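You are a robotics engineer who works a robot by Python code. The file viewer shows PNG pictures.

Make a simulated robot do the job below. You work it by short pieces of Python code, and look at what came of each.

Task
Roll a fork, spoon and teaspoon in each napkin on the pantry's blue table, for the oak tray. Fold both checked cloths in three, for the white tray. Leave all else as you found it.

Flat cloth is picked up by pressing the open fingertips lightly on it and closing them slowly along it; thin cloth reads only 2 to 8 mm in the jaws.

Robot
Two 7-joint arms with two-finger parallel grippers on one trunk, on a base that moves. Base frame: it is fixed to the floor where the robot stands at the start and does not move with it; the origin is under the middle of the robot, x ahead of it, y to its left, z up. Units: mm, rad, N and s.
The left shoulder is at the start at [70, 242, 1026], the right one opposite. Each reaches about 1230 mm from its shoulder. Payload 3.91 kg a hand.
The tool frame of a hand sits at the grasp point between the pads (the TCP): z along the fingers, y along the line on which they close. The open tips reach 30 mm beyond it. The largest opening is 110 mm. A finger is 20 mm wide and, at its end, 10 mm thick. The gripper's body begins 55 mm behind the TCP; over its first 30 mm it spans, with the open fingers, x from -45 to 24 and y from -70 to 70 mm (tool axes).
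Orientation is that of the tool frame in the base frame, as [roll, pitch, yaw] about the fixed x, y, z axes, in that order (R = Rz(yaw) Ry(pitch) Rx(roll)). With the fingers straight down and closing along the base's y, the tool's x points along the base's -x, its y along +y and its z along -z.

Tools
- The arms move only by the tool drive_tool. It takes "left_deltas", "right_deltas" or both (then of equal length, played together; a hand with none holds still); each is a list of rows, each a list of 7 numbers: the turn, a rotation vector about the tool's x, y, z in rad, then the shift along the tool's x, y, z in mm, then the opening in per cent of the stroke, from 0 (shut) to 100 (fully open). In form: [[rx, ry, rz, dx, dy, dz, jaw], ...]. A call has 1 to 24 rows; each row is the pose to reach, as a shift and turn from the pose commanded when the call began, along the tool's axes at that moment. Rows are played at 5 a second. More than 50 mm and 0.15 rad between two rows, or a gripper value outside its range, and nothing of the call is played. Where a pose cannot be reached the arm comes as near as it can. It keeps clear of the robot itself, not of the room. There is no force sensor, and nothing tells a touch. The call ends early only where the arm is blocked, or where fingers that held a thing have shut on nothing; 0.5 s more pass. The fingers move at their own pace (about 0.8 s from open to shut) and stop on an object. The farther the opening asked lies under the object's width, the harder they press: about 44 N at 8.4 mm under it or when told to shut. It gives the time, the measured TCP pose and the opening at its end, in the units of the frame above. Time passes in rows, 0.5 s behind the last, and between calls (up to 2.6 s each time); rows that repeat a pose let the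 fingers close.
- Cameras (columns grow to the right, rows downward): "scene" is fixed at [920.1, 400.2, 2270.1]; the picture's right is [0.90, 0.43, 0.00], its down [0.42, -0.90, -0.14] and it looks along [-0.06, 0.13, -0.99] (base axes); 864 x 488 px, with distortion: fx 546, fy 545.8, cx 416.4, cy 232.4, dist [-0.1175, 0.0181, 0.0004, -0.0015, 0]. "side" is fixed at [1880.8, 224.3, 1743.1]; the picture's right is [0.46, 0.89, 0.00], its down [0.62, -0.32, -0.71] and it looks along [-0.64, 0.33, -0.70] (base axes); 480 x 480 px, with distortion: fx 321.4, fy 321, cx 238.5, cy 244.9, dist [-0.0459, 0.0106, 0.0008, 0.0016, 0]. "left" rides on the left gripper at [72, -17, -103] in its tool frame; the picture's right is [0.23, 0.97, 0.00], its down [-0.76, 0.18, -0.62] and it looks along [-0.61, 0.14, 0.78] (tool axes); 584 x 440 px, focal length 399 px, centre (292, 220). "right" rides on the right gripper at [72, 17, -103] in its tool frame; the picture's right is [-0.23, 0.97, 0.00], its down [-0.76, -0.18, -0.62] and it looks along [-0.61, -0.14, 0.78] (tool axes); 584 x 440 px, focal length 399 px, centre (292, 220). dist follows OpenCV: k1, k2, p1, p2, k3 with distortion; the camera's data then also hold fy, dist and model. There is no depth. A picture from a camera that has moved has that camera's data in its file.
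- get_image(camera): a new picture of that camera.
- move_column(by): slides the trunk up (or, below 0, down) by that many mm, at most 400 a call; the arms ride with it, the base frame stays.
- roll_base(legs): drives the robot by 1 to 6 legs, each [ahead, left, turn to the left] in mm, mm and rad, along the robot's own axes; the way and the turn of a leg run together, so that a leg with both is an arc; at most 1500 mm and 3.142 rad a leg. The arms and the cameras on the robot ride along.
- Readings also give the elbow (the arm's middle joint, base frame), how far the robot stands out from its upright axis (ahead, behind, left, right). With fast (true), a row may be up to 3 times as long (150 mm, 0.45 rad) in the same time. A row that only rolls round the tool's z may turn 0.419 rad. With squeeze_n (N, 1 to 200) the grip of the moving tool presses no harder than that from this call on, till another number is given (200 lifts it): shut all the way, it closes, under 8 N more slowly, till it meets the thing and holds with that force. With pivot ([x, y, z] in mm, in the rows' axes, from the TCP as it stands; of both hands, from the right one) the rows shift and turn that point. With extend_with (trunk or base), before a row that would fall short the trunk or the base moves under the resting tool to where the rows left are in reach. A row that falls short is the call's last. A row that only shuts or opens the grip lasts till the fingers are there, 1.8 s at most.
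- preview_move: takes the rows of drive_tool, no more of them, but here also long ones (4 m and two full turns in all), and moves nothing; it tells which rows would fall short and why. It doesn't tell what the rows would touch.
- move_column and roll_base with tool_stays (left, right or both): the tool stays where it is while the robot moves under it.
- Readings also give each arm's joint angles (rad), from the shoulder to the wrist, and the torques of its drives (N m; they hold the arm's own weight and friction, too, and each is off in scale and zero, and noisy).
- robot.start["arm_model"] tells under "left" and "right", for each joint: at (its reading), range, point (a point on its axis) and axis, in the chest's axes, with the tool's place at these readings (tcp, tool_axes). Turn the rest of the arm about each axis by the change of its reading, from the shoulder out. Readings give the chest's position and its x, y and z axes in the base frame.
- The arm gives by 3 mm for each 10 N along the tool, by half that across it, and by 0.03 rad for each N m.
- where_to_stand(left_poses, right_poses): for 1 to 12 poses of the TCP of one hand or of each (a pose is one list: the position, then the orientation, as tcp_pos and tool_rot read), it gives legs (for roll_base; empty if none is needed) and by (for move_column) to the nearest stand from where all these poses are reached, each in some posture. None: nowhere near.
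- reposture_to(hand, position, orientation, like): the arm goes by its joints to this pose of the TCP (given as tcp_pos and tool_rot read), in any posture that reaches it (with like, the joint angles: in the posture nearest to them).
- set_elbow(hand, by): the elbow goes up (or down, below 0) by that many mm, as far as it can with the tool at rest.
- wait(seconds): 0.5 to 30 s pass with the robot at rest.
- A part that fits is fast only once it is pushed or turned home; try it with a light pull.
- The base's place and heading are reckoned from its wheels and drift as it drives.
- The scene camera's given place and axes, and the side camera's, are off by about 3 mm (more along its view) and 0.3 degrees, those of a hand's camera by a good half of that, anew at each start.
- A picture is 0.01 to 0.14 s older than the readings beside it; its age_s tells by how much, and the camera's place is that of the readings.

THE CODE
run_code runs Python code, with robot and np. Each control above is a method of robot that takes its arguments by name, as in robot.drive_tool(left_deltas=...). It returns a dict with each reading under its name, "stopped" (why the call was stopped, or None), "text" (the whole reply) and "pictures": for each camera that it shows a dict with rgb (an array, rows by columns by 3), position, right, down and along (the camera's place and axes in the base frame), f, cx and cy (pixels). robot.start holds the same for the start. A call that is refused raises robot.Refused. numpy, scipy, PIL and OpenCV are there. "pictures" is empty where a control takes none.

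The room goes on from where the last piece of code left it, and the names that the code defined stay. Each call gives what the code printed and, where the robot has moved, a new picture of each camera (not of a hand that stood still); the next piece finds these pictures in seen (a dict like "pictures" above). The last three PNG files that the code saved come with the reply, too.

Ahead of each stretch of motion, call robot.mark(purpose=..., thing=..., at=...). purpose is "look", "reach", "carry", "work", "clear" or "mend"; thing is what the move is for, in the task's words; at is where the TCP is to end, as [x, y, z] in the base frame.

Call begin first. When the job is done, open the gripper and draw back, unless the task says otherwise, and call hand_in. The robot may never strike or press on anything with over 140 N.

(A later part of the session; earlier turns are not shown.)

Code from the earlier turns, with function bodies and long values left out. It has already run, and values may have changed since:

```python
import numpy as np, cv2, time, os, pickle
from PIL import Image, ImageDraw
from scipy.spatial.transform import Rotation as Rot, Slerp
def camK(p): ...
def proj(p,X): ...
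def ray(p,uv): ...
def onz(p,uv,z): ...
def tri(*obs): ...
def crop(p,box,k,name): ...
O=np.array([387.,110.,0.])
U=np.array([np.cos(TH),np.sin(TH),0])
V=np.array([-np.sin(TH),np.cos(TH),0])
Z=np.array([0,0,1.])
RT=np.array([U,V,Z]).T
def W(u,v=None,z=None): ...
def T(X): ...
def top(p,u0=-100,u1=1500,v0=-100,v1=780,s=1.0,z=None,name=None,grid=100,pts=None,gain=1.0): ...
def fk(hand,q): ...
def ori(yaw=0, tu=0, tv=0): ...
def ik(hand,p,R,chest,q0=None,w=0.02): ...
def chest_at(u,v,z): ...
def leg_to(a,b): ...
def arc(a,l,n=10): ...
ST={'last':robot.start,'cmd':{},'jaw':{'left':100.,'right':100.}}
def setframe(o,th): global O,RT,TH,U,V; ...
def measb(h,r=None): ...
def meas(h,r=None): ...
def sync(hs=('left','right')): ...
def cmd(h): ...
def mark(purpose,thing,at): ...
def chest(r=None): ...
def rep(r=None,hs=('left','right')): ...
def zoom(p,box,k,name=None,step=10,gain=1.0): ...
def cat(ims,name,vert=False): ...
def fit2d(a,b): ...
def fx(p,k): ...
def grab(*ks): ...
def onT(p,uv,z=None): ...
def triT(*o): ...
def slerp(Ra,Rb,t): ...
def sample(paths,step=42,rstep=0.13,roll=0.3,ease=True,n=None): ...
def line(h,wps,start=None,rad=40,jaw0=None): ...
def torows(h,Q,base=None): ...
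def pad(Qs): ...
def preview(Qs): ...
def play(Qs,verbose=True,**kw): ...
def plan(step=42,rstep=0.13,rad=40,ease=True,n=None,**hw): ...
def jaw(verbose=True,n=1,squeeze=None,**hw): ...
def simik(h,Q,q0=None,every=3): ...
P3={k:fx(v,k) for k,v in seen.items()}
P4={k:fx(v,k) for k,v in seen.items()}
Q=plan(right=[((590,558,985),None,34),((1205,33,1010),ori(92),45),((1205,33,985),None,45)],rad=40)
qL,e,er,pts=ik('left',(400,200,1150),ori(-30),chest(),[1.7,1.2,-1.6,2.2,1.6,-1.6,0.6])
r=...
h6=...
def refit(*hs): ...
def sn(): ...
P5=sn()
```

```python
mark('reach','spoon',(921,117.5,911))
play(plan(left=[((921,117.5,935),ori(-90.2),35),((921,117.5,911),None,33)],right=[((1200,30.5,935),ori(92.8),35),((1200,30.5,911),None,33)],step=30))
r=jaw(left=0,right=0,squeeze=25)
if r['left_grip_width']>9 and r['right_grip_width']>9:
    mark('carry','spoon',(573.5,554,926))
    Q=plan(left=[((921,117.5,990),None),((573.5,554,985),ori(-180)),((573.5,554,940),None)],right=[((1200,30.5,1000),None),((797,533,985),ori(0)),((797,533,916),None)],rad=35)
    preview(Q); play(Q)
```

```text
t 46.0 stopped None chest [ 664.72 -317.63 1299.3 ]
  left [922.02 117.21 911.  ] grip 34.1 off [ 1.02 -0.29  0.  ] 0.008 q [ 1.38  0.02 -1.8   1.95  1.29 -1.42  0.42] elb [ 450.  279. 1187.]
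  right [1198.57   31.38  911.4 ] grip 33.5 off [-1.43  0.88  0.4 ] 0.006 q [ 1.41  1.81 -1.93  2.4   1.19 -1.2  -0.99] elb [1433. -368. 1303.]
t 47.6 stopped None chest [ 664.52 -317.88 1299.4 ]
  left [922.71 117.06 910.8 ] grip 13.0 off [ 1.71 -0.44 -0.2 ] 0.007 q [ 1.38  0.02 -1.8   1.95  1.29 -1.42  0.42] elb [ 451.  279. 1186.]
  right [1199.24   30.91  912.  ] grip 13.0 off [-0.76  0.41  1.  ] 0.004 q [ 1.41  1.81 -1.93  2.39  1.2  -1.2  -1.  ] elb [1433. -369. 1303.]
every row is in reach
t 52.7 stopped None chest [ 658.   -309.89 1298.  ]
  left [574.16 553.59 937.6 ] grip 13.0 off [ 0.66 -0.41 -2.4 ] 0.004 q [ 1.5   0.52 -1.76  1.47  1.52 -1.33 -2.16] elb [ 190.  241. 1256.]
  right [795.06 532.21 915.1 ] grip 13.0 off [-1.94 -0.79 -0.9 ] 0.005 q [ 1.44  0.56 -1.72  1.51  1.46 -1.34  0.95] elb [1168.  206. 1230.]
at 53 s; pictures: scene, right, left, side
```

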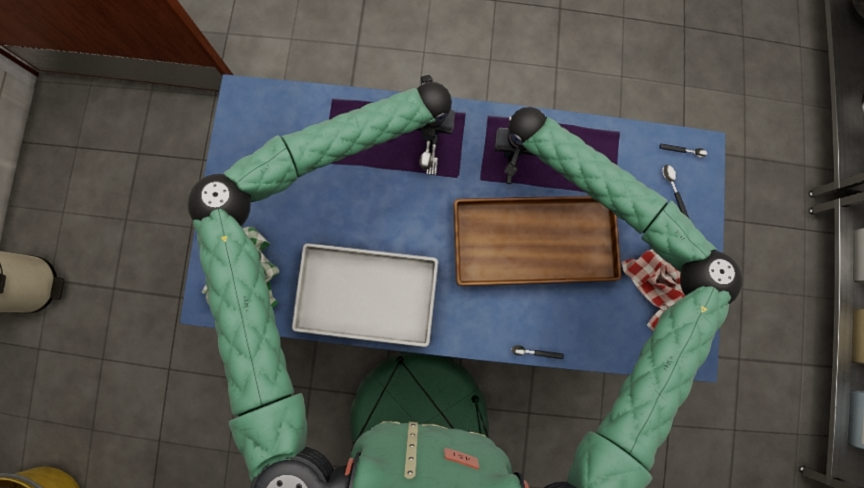

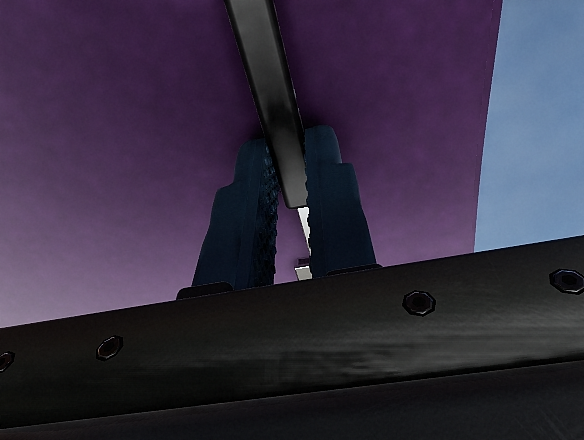

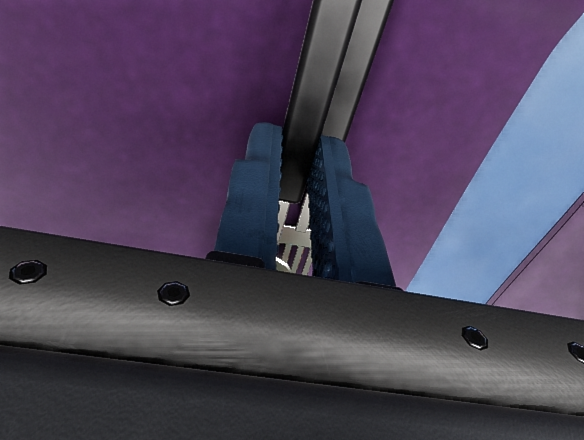

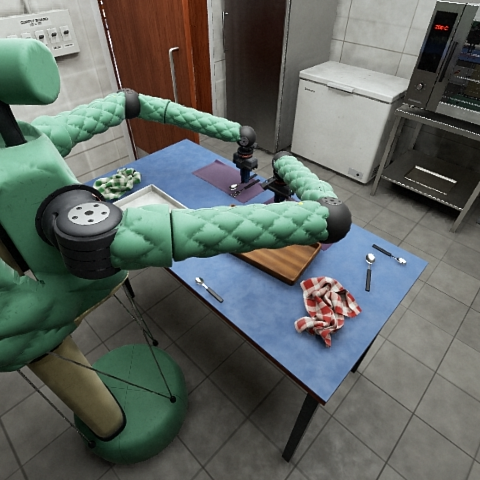

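```python
refit('left','right'); P6=sn()
print('fork edge',onT(P6['left'],[(391,0),(346,138)],891))
play(plan(left=[((574,554,925),None)],step=12))
mark('clear','spoon',(574,554,985))
jaw(left=25,right=25,verbose=False)
mark('reach','teaspoon',(920,29,985))
Q=plan(left=[((574,554,990),None,32),((920,29,1000),ori(-91.7),40),((920,29,980),None)],right=[((795,533,990),None,32),((1259,469,1000),ori(23.4),40),((1259,469,980),None)],rad=35)
preview(Q); play(Q); refit('left','right')
```

```text
fork edge [[595.93 608.92 891.  ]
 [596.73 557.22 891.  ]]
t 53.8 stopped None chest [ 658.   -309.89 1298.  ]
  left [574.17 553.91 924.9 ] grip 13.0 off [ 0.17 -0.09 -0.1 ] 0.004 q [ 1.48  0.52 -1.77  1.46  1.51 -1.32 -2.16] elb [ 193.  241. 1249.]
every row is in reach
t 59.1 stopped None chest [ 664.86 -313.52 1294.7 ]
  left [921.33  30.25 979.  ] grip 40.0 off [ 1.33  1.25 -1.  ] 0.005 q [ 1.43 -0.05 -1.74  2.11  1.36 -1.51  0.59] elb [ 490.  280. 1214.]
  right [1258.35  469.04  980.  ] grip 39.8 off [-0.65  0.04  0.  ] 0.004 q [ 1.52  1.15 -1.72  1.51  1.55 -1.37 -0.06] elb [1384.  -14. 1278.]
at 59 s; pictures: scene, right, left, side
```

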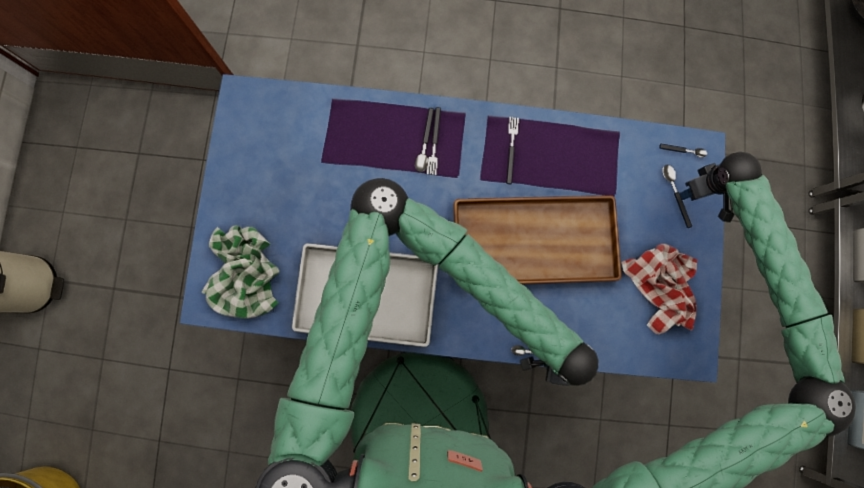

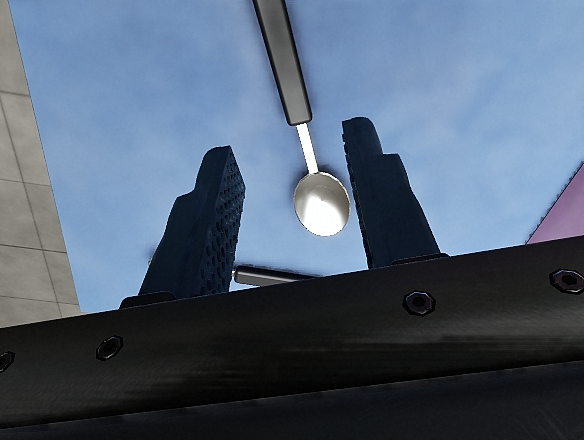

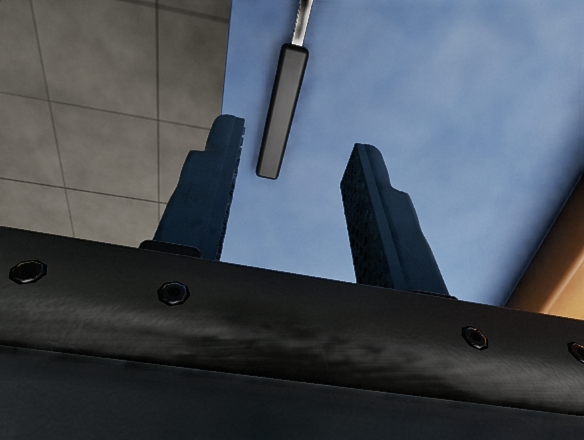

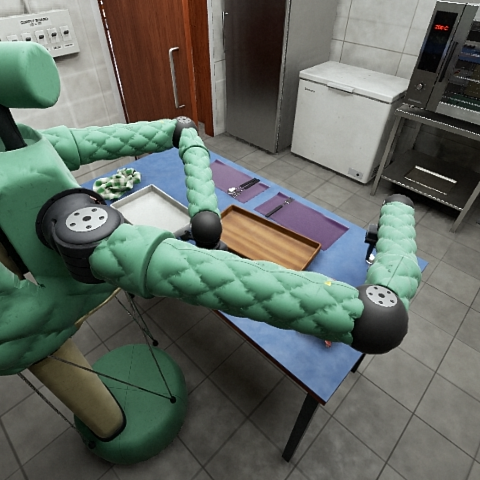

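```python
P7=sn()
cat([top(P7['left'],840,1060,0,180,s=4,z=886,grid=20),top(P7['right'],1160,1380,400,580,s=4,z=886,grid=20)],'t1.png')
top(P7['scene'],500,860,430,670,s=4,z=889,grid=20,name='t2.png',gain=1.5)
```

```text
at 59 s; pictures: t1.png, t2.png
```

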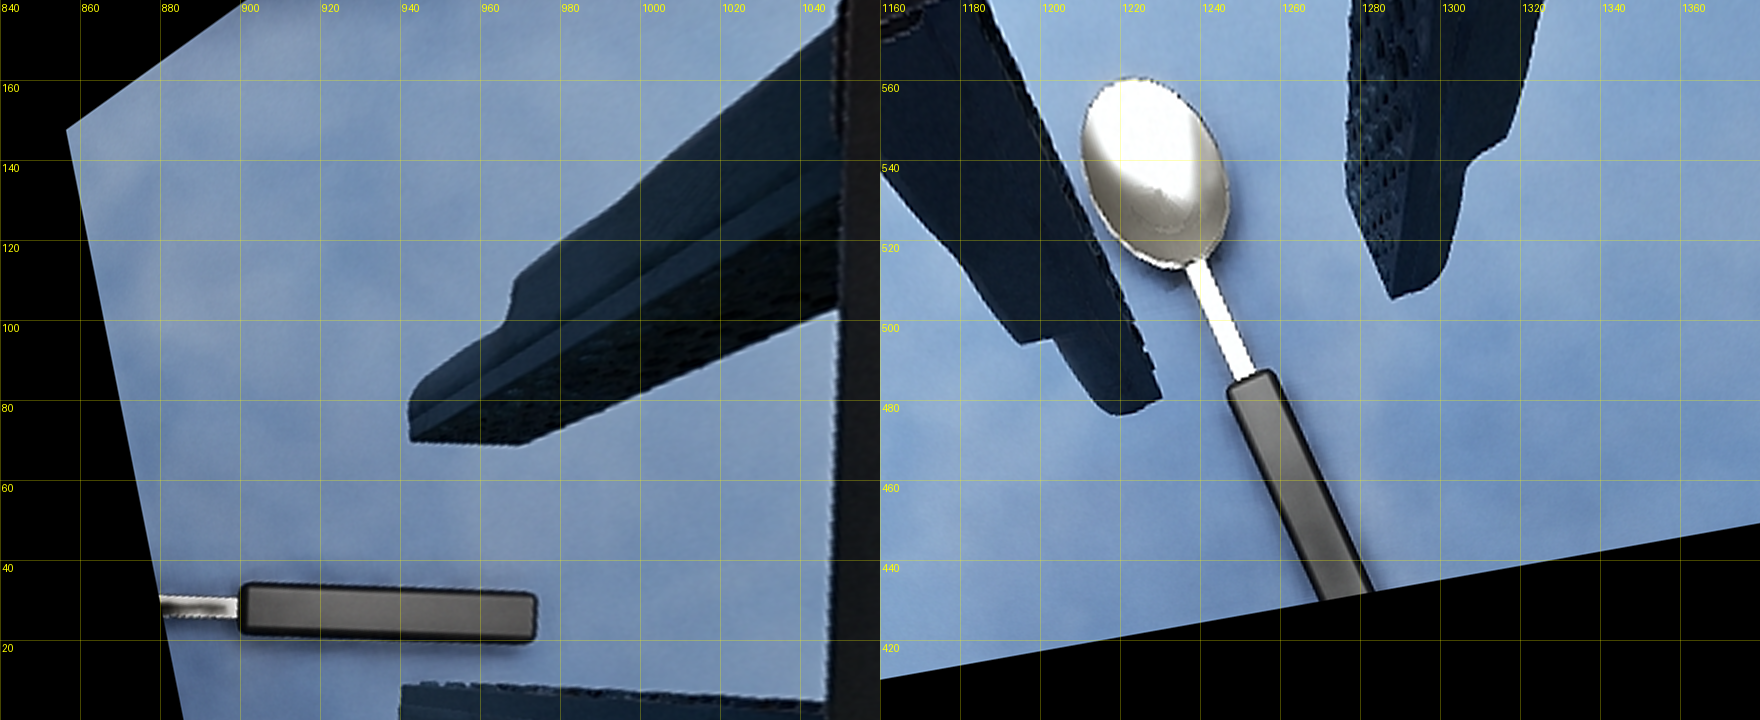

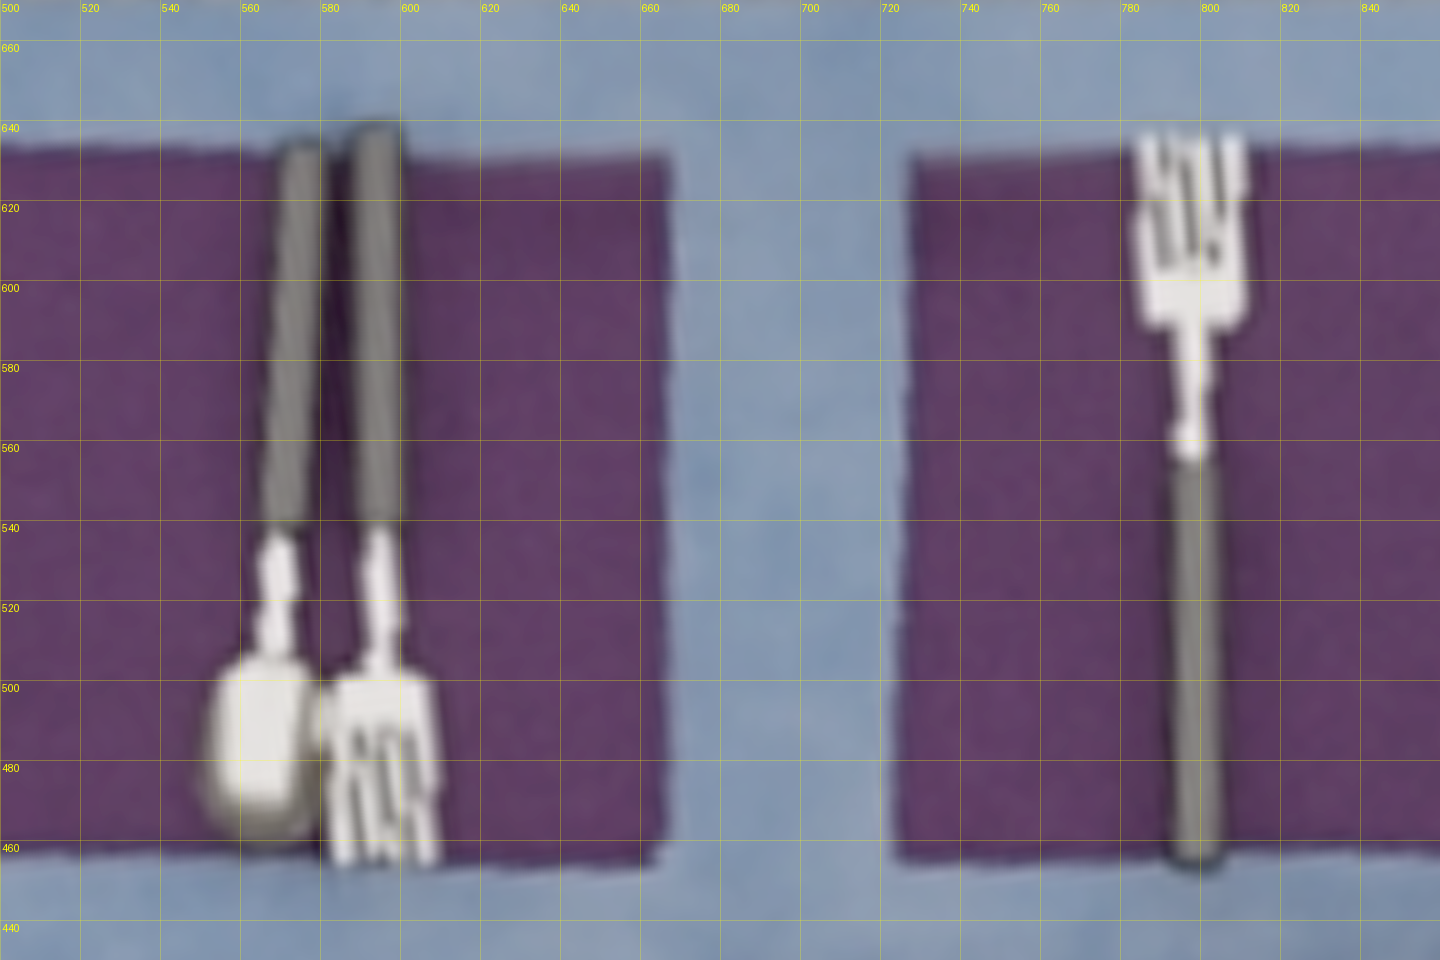

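```python
mark('reach','teaspoon',(920,27.5,911))
play(plan(left=[((920,27.5,935),ori(-91.8),33),((920,27.5,911),None,32)],right=[((1260.6,466.3,935),ori(24.2),33),((1260.6,466.3,911),None,32)],step=30))
r=jaw(left=0,right=0,squeeze=25)
if r['left_grip_width']>9 and r['right_grip_width']>9:
    mark('carry','teaspoon',(579.5,558,926))
    Q=plan(left=[((920,27.5,990),None),((579.5,558,985),ori(-1.7)),((579.5,558,940),None)],right=[((1260.6,466.3,985),None),((795,532,985),ori(0)),((795,532,940),None)],rad=35)
    play(Q); refit('left','right')
    P8=sn() if False else grab('left','right')
    cat([top(P8['left'],500,680,500,660,s=4.5,z=893,grid=20),top(P8['right'],705,885,470,630,s=4.5,z=893,grid=20)],'t1.png')
```

```text
t 60.9 stopped None chest [ 664.89 -313.74 1294.7 ]
  left [920.02  26.47 912.2 ] grip 32.2 off [ 0.02 -1.03  1.2 ] 0.004 q [ 1.36 -0.05 -1.83  2.07  1.25 -1.46  0.59] elb [ 489.  273. 1174.]
  right [1259.87  466.23  911.3 ] grip 32.5 off [-0.73 -0.07  0.3 ] 0.004 q [ 1.43  1.12 -1.72  1.48  1.53 -1.29 -0.08] elb [1379.   -7. 1253.]
t 62.6 stopped None chest [ 664.72 -313.9  1294.8 ]
  left [920.29  26.9  912.2 ] grip 13.0 off [ 0.29 -0.6   1.2 ] 0.004 q [ 1.36 -0.05 -1.83  2.07  1.26 -1.46  0.58] elb [ 488.  272. 1173.]
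  right [1260.29  465.65  912.  ] grip 13.0 off [-0.31 -0.65  1.  ] 0.003 q [ 1.45  1.13 -1.75  1.48  1.54 -1.27 -0.08] elb [1380.   -7. 1258.]
t 67.7 stopped None chest [ 658.08 -310.24 1294.  ]
  left [580.97 558.09 939.8 ] grip 13.0 off [ 1.47  0.09 -0.2 ] 0.004 q [ 1.42  0.52 -1.62  1.46  1.44 -1.42  0.94] elb [ 192.  237. 1217.]
  right [793.92 531.46 940.3 ] grip 13.0 off [-1.08 -0.54  0.3 ] 0.005 q [ 1.47  0.57 -1.71  1.54  1.48 -1.36  0.96] elb [1172.  206. 1242.]
at 68 s; pictures: scene, right, left, side, t1.png
```

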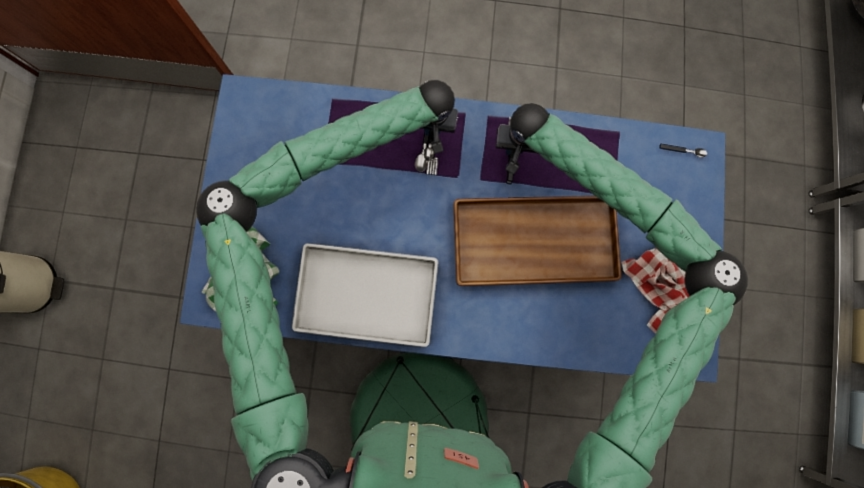

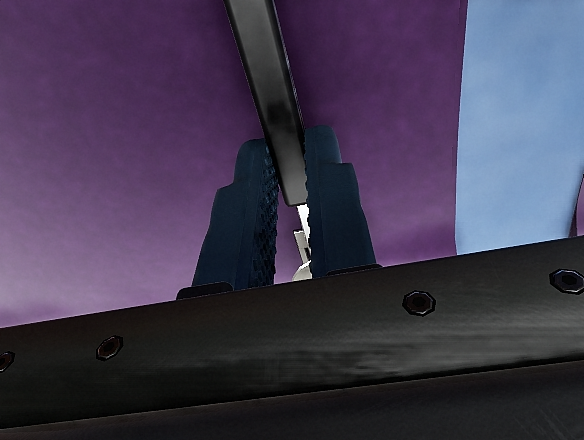

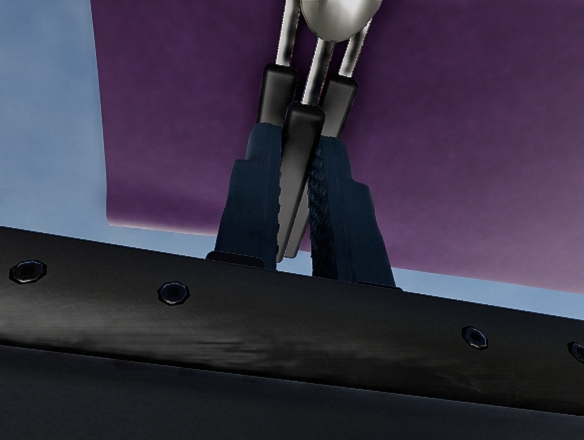

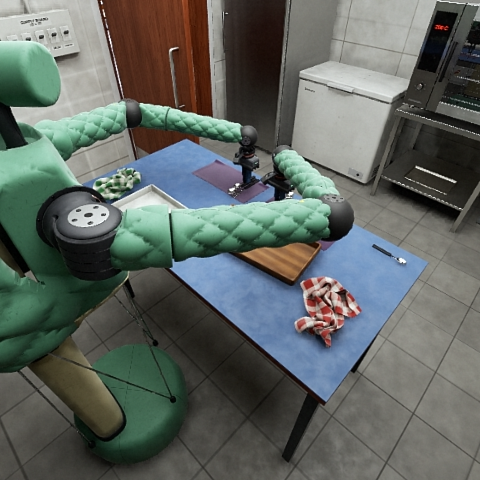

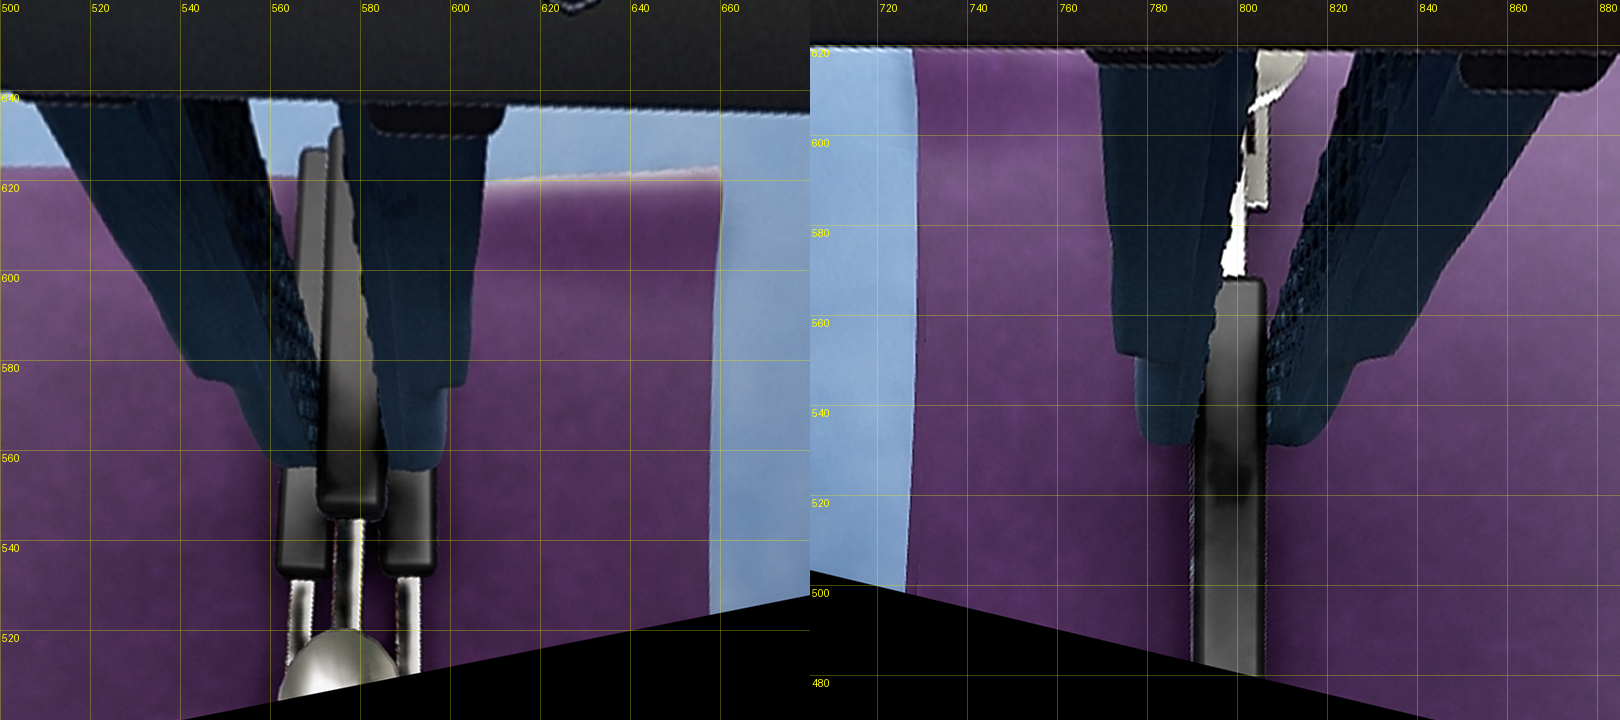

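```python
play(plan(left=[((579.3,558,925),None)],right=[((795.5,532,925),None)],step=12))
mark('clear','teaspoon',(579,558,975))
jaw(left=24,right=24,verbose=False)
mark('reach','teaspoon',(1258,607,980))
Q=plan(left=[((579.3,558,985),None,32),((600,543,990),ori(0),45)],right=[((795.5,532,990),None,32),((1258,607,1000),ori(-91.5),40),((1258,607,975),None)],rad=35)
play(Q); refit('left','right')
P9=grab('left','right','scene')
cat([top(P9['left'],520,740,470,660,s=4,z=889,grid=20),top(P9['right'],1160,1380,520,700,s=4,z=886,grid=20)],'t1.png')
top(P9['scene'],500,860,430,670,s=4,z=893,grid=20,name='t2.png',gain=1.5)
```

```text
t 68.8 stopped None chest [ 657.93 -310.08 1294.7 ]
  left [579.59 557.54 924.6 ] grip 13.0 off [ 0.29 -0.46 -0.4 ] 0.004 q [ 1.4   0.51 -1.63  1.45  1.43 -1.4   0.94] elb [ 193.  236. 1210.]
  right [795.01 531.81 925.4 ] grip 13.0 off [-0.49 -0.19  0.4 ] 0.006 q [ 1.46  0.57 -1.73  1.52  1.48 -1.34  0.96] elb [1170.  206. 1237.]
t 73.8 stopped None chest [ 660.86 -310.53 1295.8 ]
  left [599.84 542.61 990.1 ] grip 45.0 off [-0.16 -0.39  0.1 ] 0.000 q [ 1.46  0.52 -1.6   1.51  1.47 -1.47  1.03] elb [ 192.  239. 1240.]
  right [1257.66  607.44  974.9 ] grip 40.8 off [-0.34  0.44 -0.1 ] 0.005 q [ 1.48  0.88 -1.67  1.07  1.59 -1.4   1.77] elb [1301.  103. 1260.]
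at 74 s; pictures: scene, right, left, side, t1.png, t2.png
```

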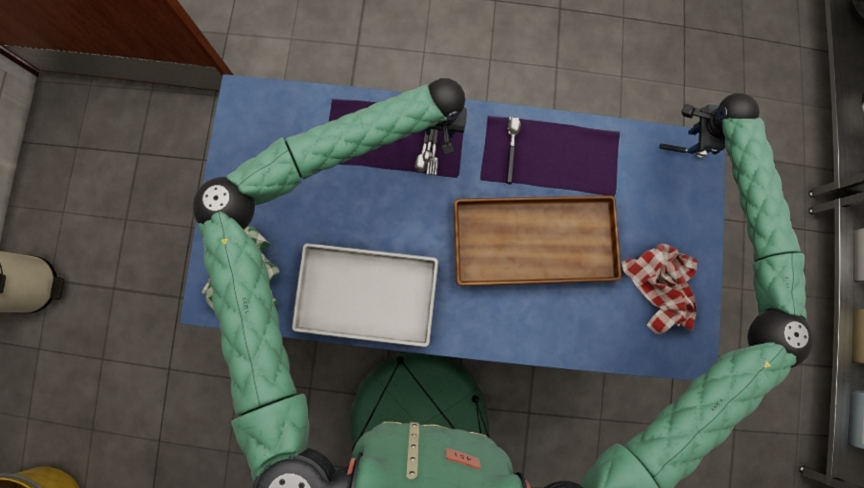

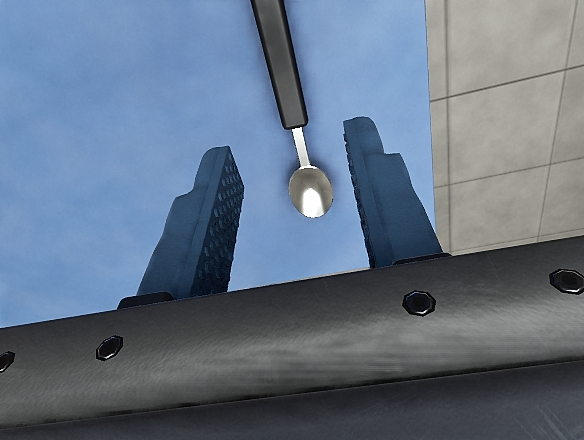

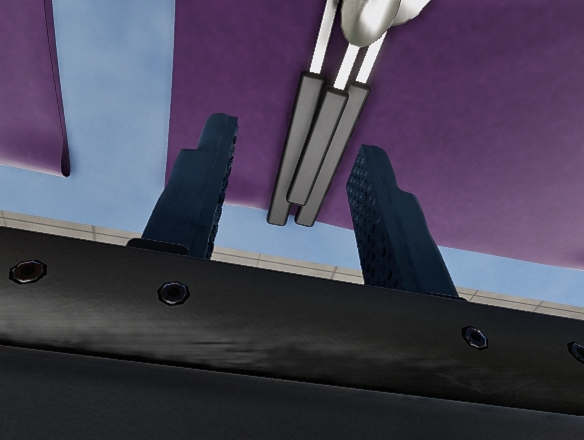

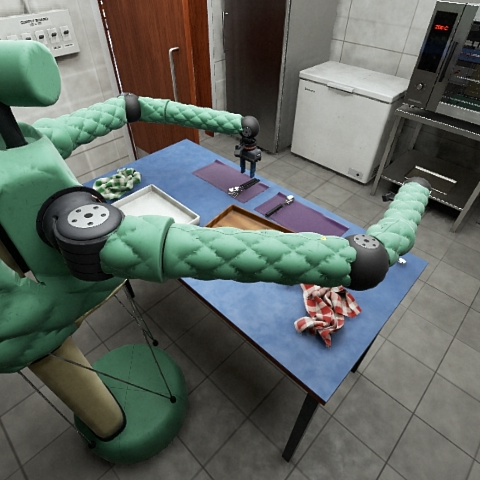

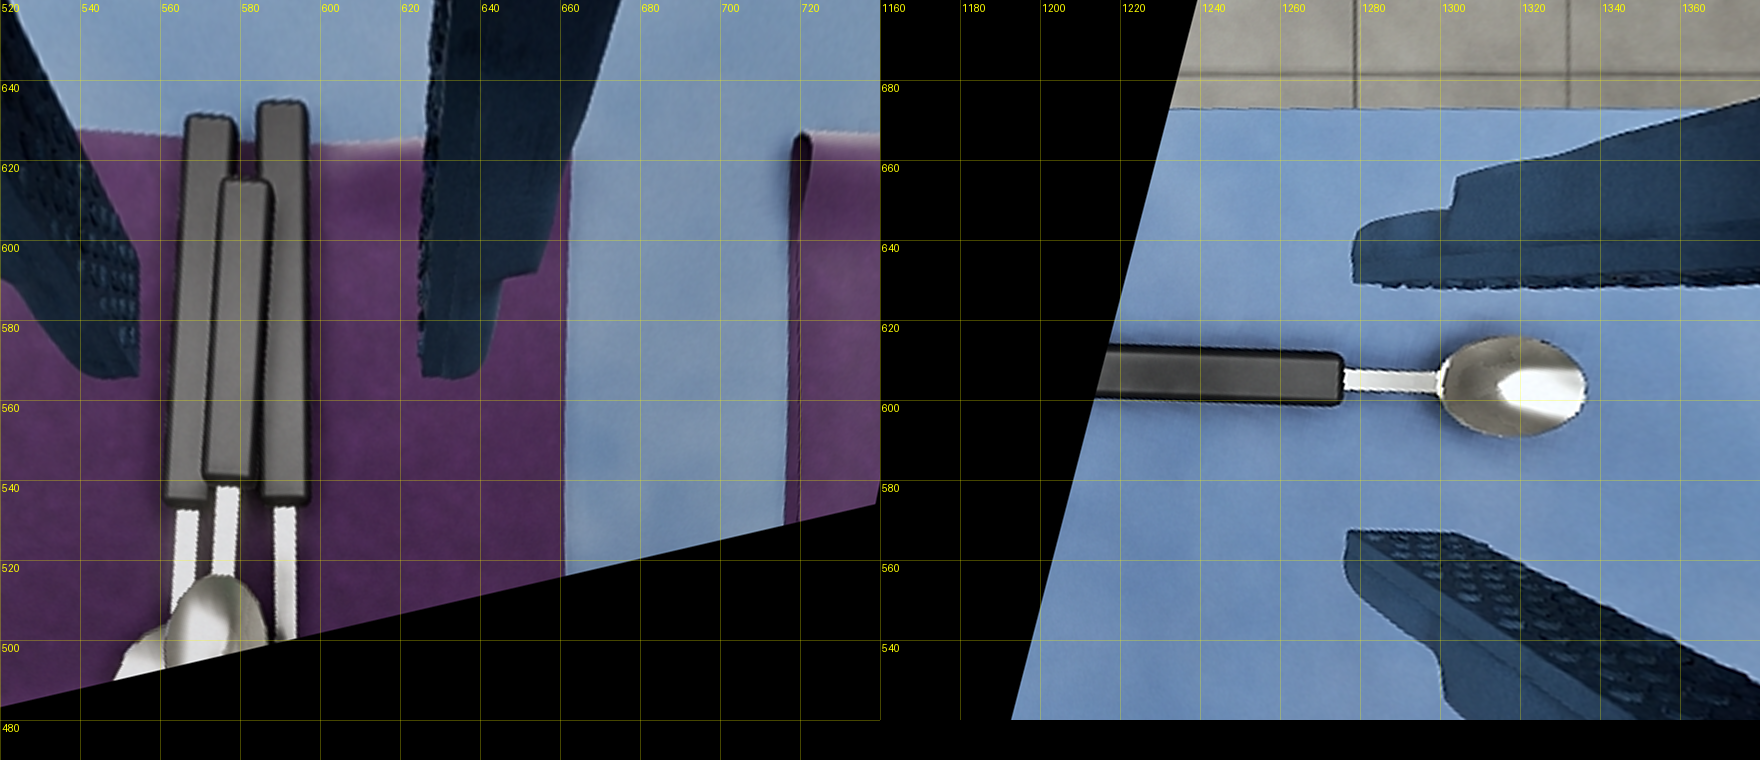

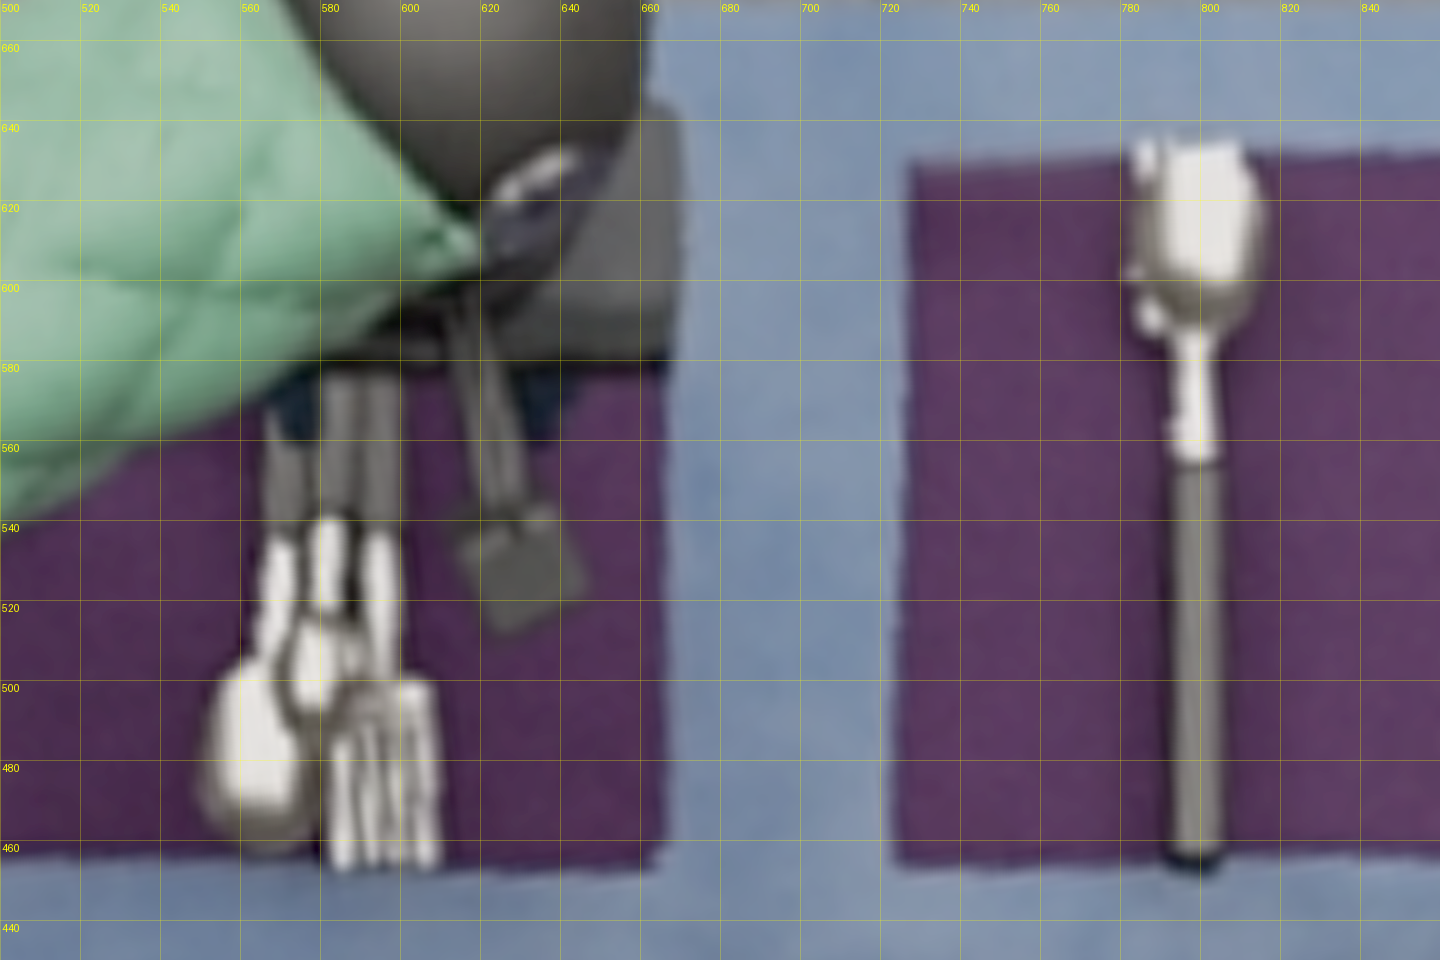

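```python
mark('reach','teaspoon',(1256,605.8,911))
play(plan(right=[((1256,605.8,935),ori(-91.7),33),((1256,605.8,911),None,32)],step=30))
r=jaw(right=0,squeeze=25)
if r['right_grip_width']>9:
    mark('carry','teaspoon',(795.5,541,934))
    play(plan(right=[((1256,605.8,980),None),((795.5,541,980),ori(0)),((795.5,541,946),None)],rad=35)); refit('right')
    Pa=grab('right'); top(Pa['right'],705,885,470,630,s=4.5,z=902,grid=20,name='t1.png')
```

```text
t 75.0 stopped None chest [ 660.93 -310.34 1294.6 ]
  right [1256.08  605.79  911.2 ] grip 33.0 off [ 0.08 -0.01  0.2 ] 0.003 q [ 1.42  0.86 -1.68  1.04  1.6  -1.31  1.76] elb [1294.  108. 1234.]
t 76.4 stopped None chest [ 660.69 -310.68 1294.5 ]
  right [1256.04  605.69  911.4 ] grip 13.0 off [ 0.04 -0.11  0.4 ] 0.004 q [ 1.42  0.85 -1.68  1.03  1.59 -1.32  1.76] elb [1293.  109. 1233.]
t 80.1 stopped None chest [ 658.46 -309.53 1292.6 ]
  right [794.89 541.78 946.8 ] grip 13.0 off [-0.61  0.78  0.8 ] 0.005 q [ 1.49  0.56 -1.72  1.51  1.5  -1.36  0.95] elb [1168.  209. 1249.]
at 80 s; pictures: scene, right, side, t1.png
```

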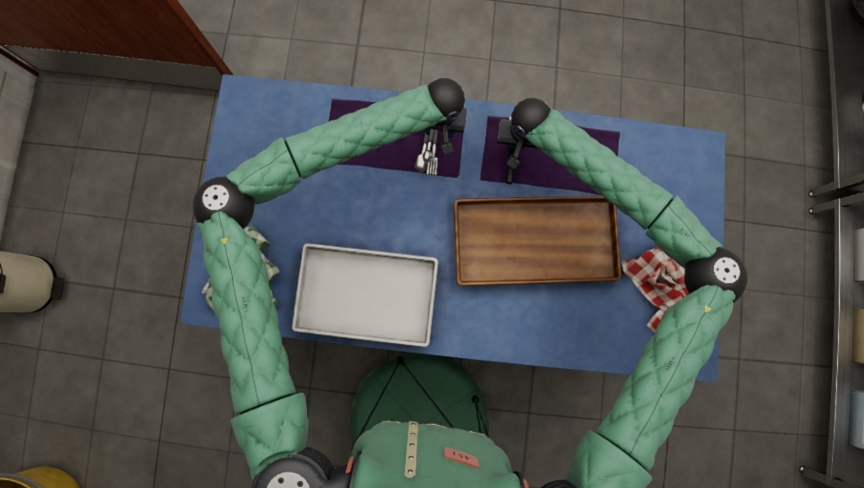

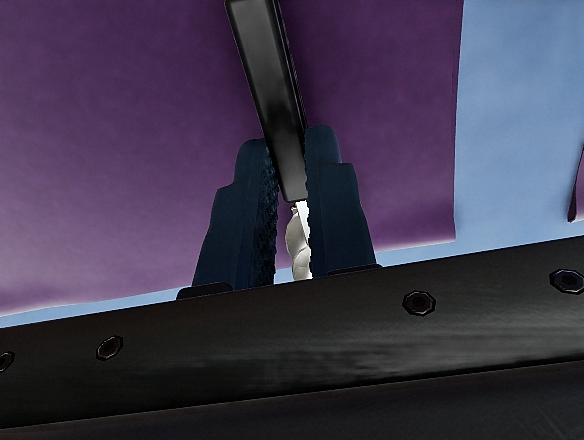

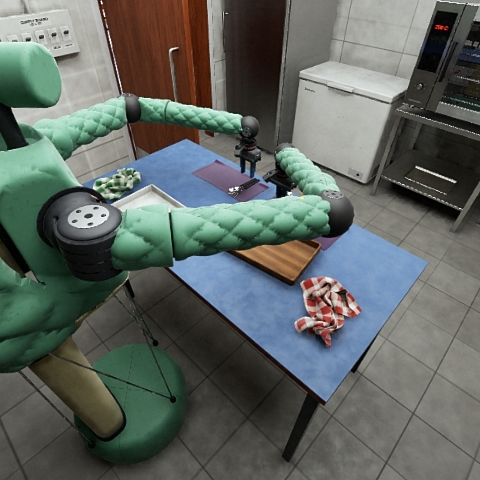

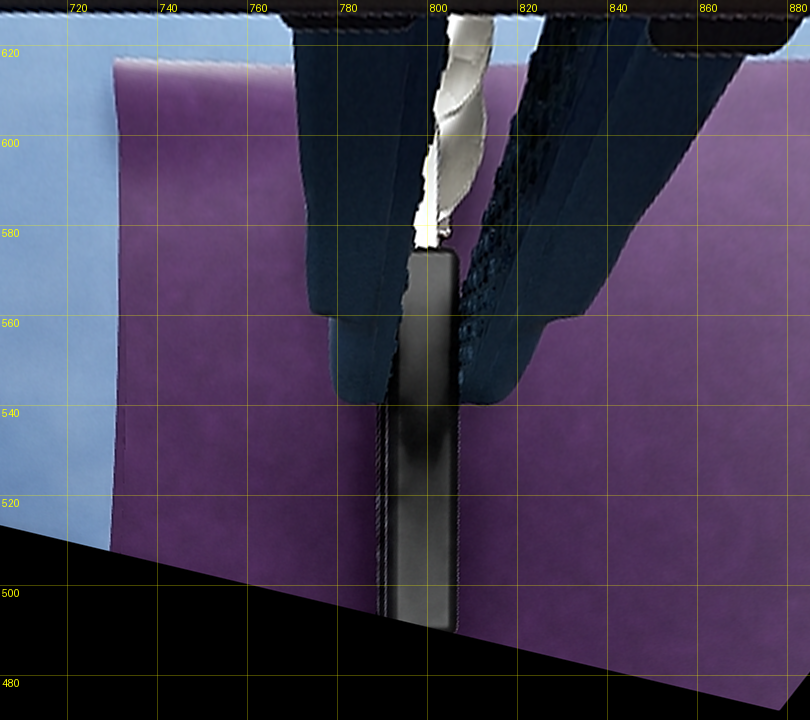

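```python
h7=r'''
def tcp_for(tip,R,w,s,d=30):
    """TCP that puts the inner tip corner of finger s (+1/-1 along tool y; 0: midpoint) at tip"""
    return np.array(tip,float)-d*R[:,2]-s*w/2*R[:,1]
def tips(h):
    p,R=meas(h); w=ST['last'][h+'_grip_width']; return p+30*R[:,2]+w/2*R[:,1], p+30*R[:,2]-w/2*R[:,1]
def look(p,name=None,k=3,box=(0,0,584,300),gain=1.3):
    a=(255*(p['rgb']/255.)**(1/gain)).astype(np.uint8)
    im=Image.fromarray(a).crop(box); im=im.resize((int(im.width*k),int(im.height*k)),Image.BICUBIC).rotate(180)
    if name: im.save(name)
    return im
def front(p,v,u0,u1,z0=870,z1=990,s=6,gain=1.4,name=None,grid=10):
    us=np.arange(u0,u1,1/s); zs=np.arange(z1,z0,-1/s); uu,zz=np.meshgrid(us,zs)
    X=O+uu[...,None]*U+v*V+zz[...,None]*Z
    m=np.nan_to_num(proj(p,X),nan=-10).astype(np.float32)
    im=cv2.remap(p['rgb'],m[...,0],m[...,1],cv2.INTER_CUBIC); im=(255*(im/255.)**(1/gain)).astype(np.uint8)
    I=Image.fromarray(im); d=ImageDraw.Draw(I,'RGBA')
    for u in range(int(np.ceil(u0/20))*20,int(u1),20):
        d.line([((u-u0)*s,0),((u-u0)*s,I.height)],fill=(255,255,0,50)); d.text(((u-u0)*s+2,2),str(u),fill=(255,255,0,255))
    for z in range(int(np.ceil(z0/20))*20,int(z1),20):
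        d.line([(0,(z1-z)*s),(I.width,(z1-z)*s)],fill=(255,255,0,50)); d.text((2,(z1-z)*s+2),str(z),fill=(255,255,0,255))
    if name: I.save(name)
    return I
'''
open('helpers.py','a').write(h7); exec(h7)
play(plan(right=[((795.3,541,933.5),None)],step=12))
mark('clear','teaspoon',(795,541,1000))
jaw(right=24,verbose=False)
Rv=ori(0,0,-45)
Rp=ori(0,4); pp=tcp_for((668,543,880.3),Rp,37.5,-1)
mark('reach','napkin',pp)
Q=plan(right=[((795.3,541,1005),None,40),((760,360,1005),ori(0,0,-25),80),((600,320,985),Rv,110)],left=[(pp+[0,0,60],Rp,37.5),(pp+[0,0,30],None),(pp+[0,0,7],None)],rad=40)
preview(Q); play(Q); refit('left','right'); print(ST['last']['left_joint torques'])
Pa=grab('right','left'); look(Pa['right'],'t1.png'); top(Pa['left'],560,740,470,640,s=5,z=884,grid=20,name='t2.png')
```

```text
t 81.7 stopped None chest [ 658.12 -310.15 1292.7 ]
  right [796.01 541.04 934.  ] grip 13.0 off [0.71 0.04 0.5 ] 0.006 q [ 1.47  0.56 -1.72  1.51  1.49 -1.35  0.95] elb [1167.  209. 1241.]
every row is in reach
t 85.7 stopped None chest [ 657.32 -311.13 1293.5 ]
  right [598.95 320.25 985.4 ] grip 110.0 off [-1.05  0.25  0.4 ] 0.005 q [ 1.47  0.39 -1.84  2.16  0.55 -1.59  1.87] elb [1082.  247. 1231.]
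  left [651.21 542.95 919.2 ] grip 36.9 off [-0.18 -0.05  0.67] 0.006 q [ 1.41  0.39 -1.66  1.42  1.41 -1.46  1.07] elb [ 254.  259. 1208.]
[50.67, 0.18, 17.04, 1.85, 0.15, 0.01, -0.41]
at 86 s; pictures: scene, right, left, side, t1.png, t2.png
```

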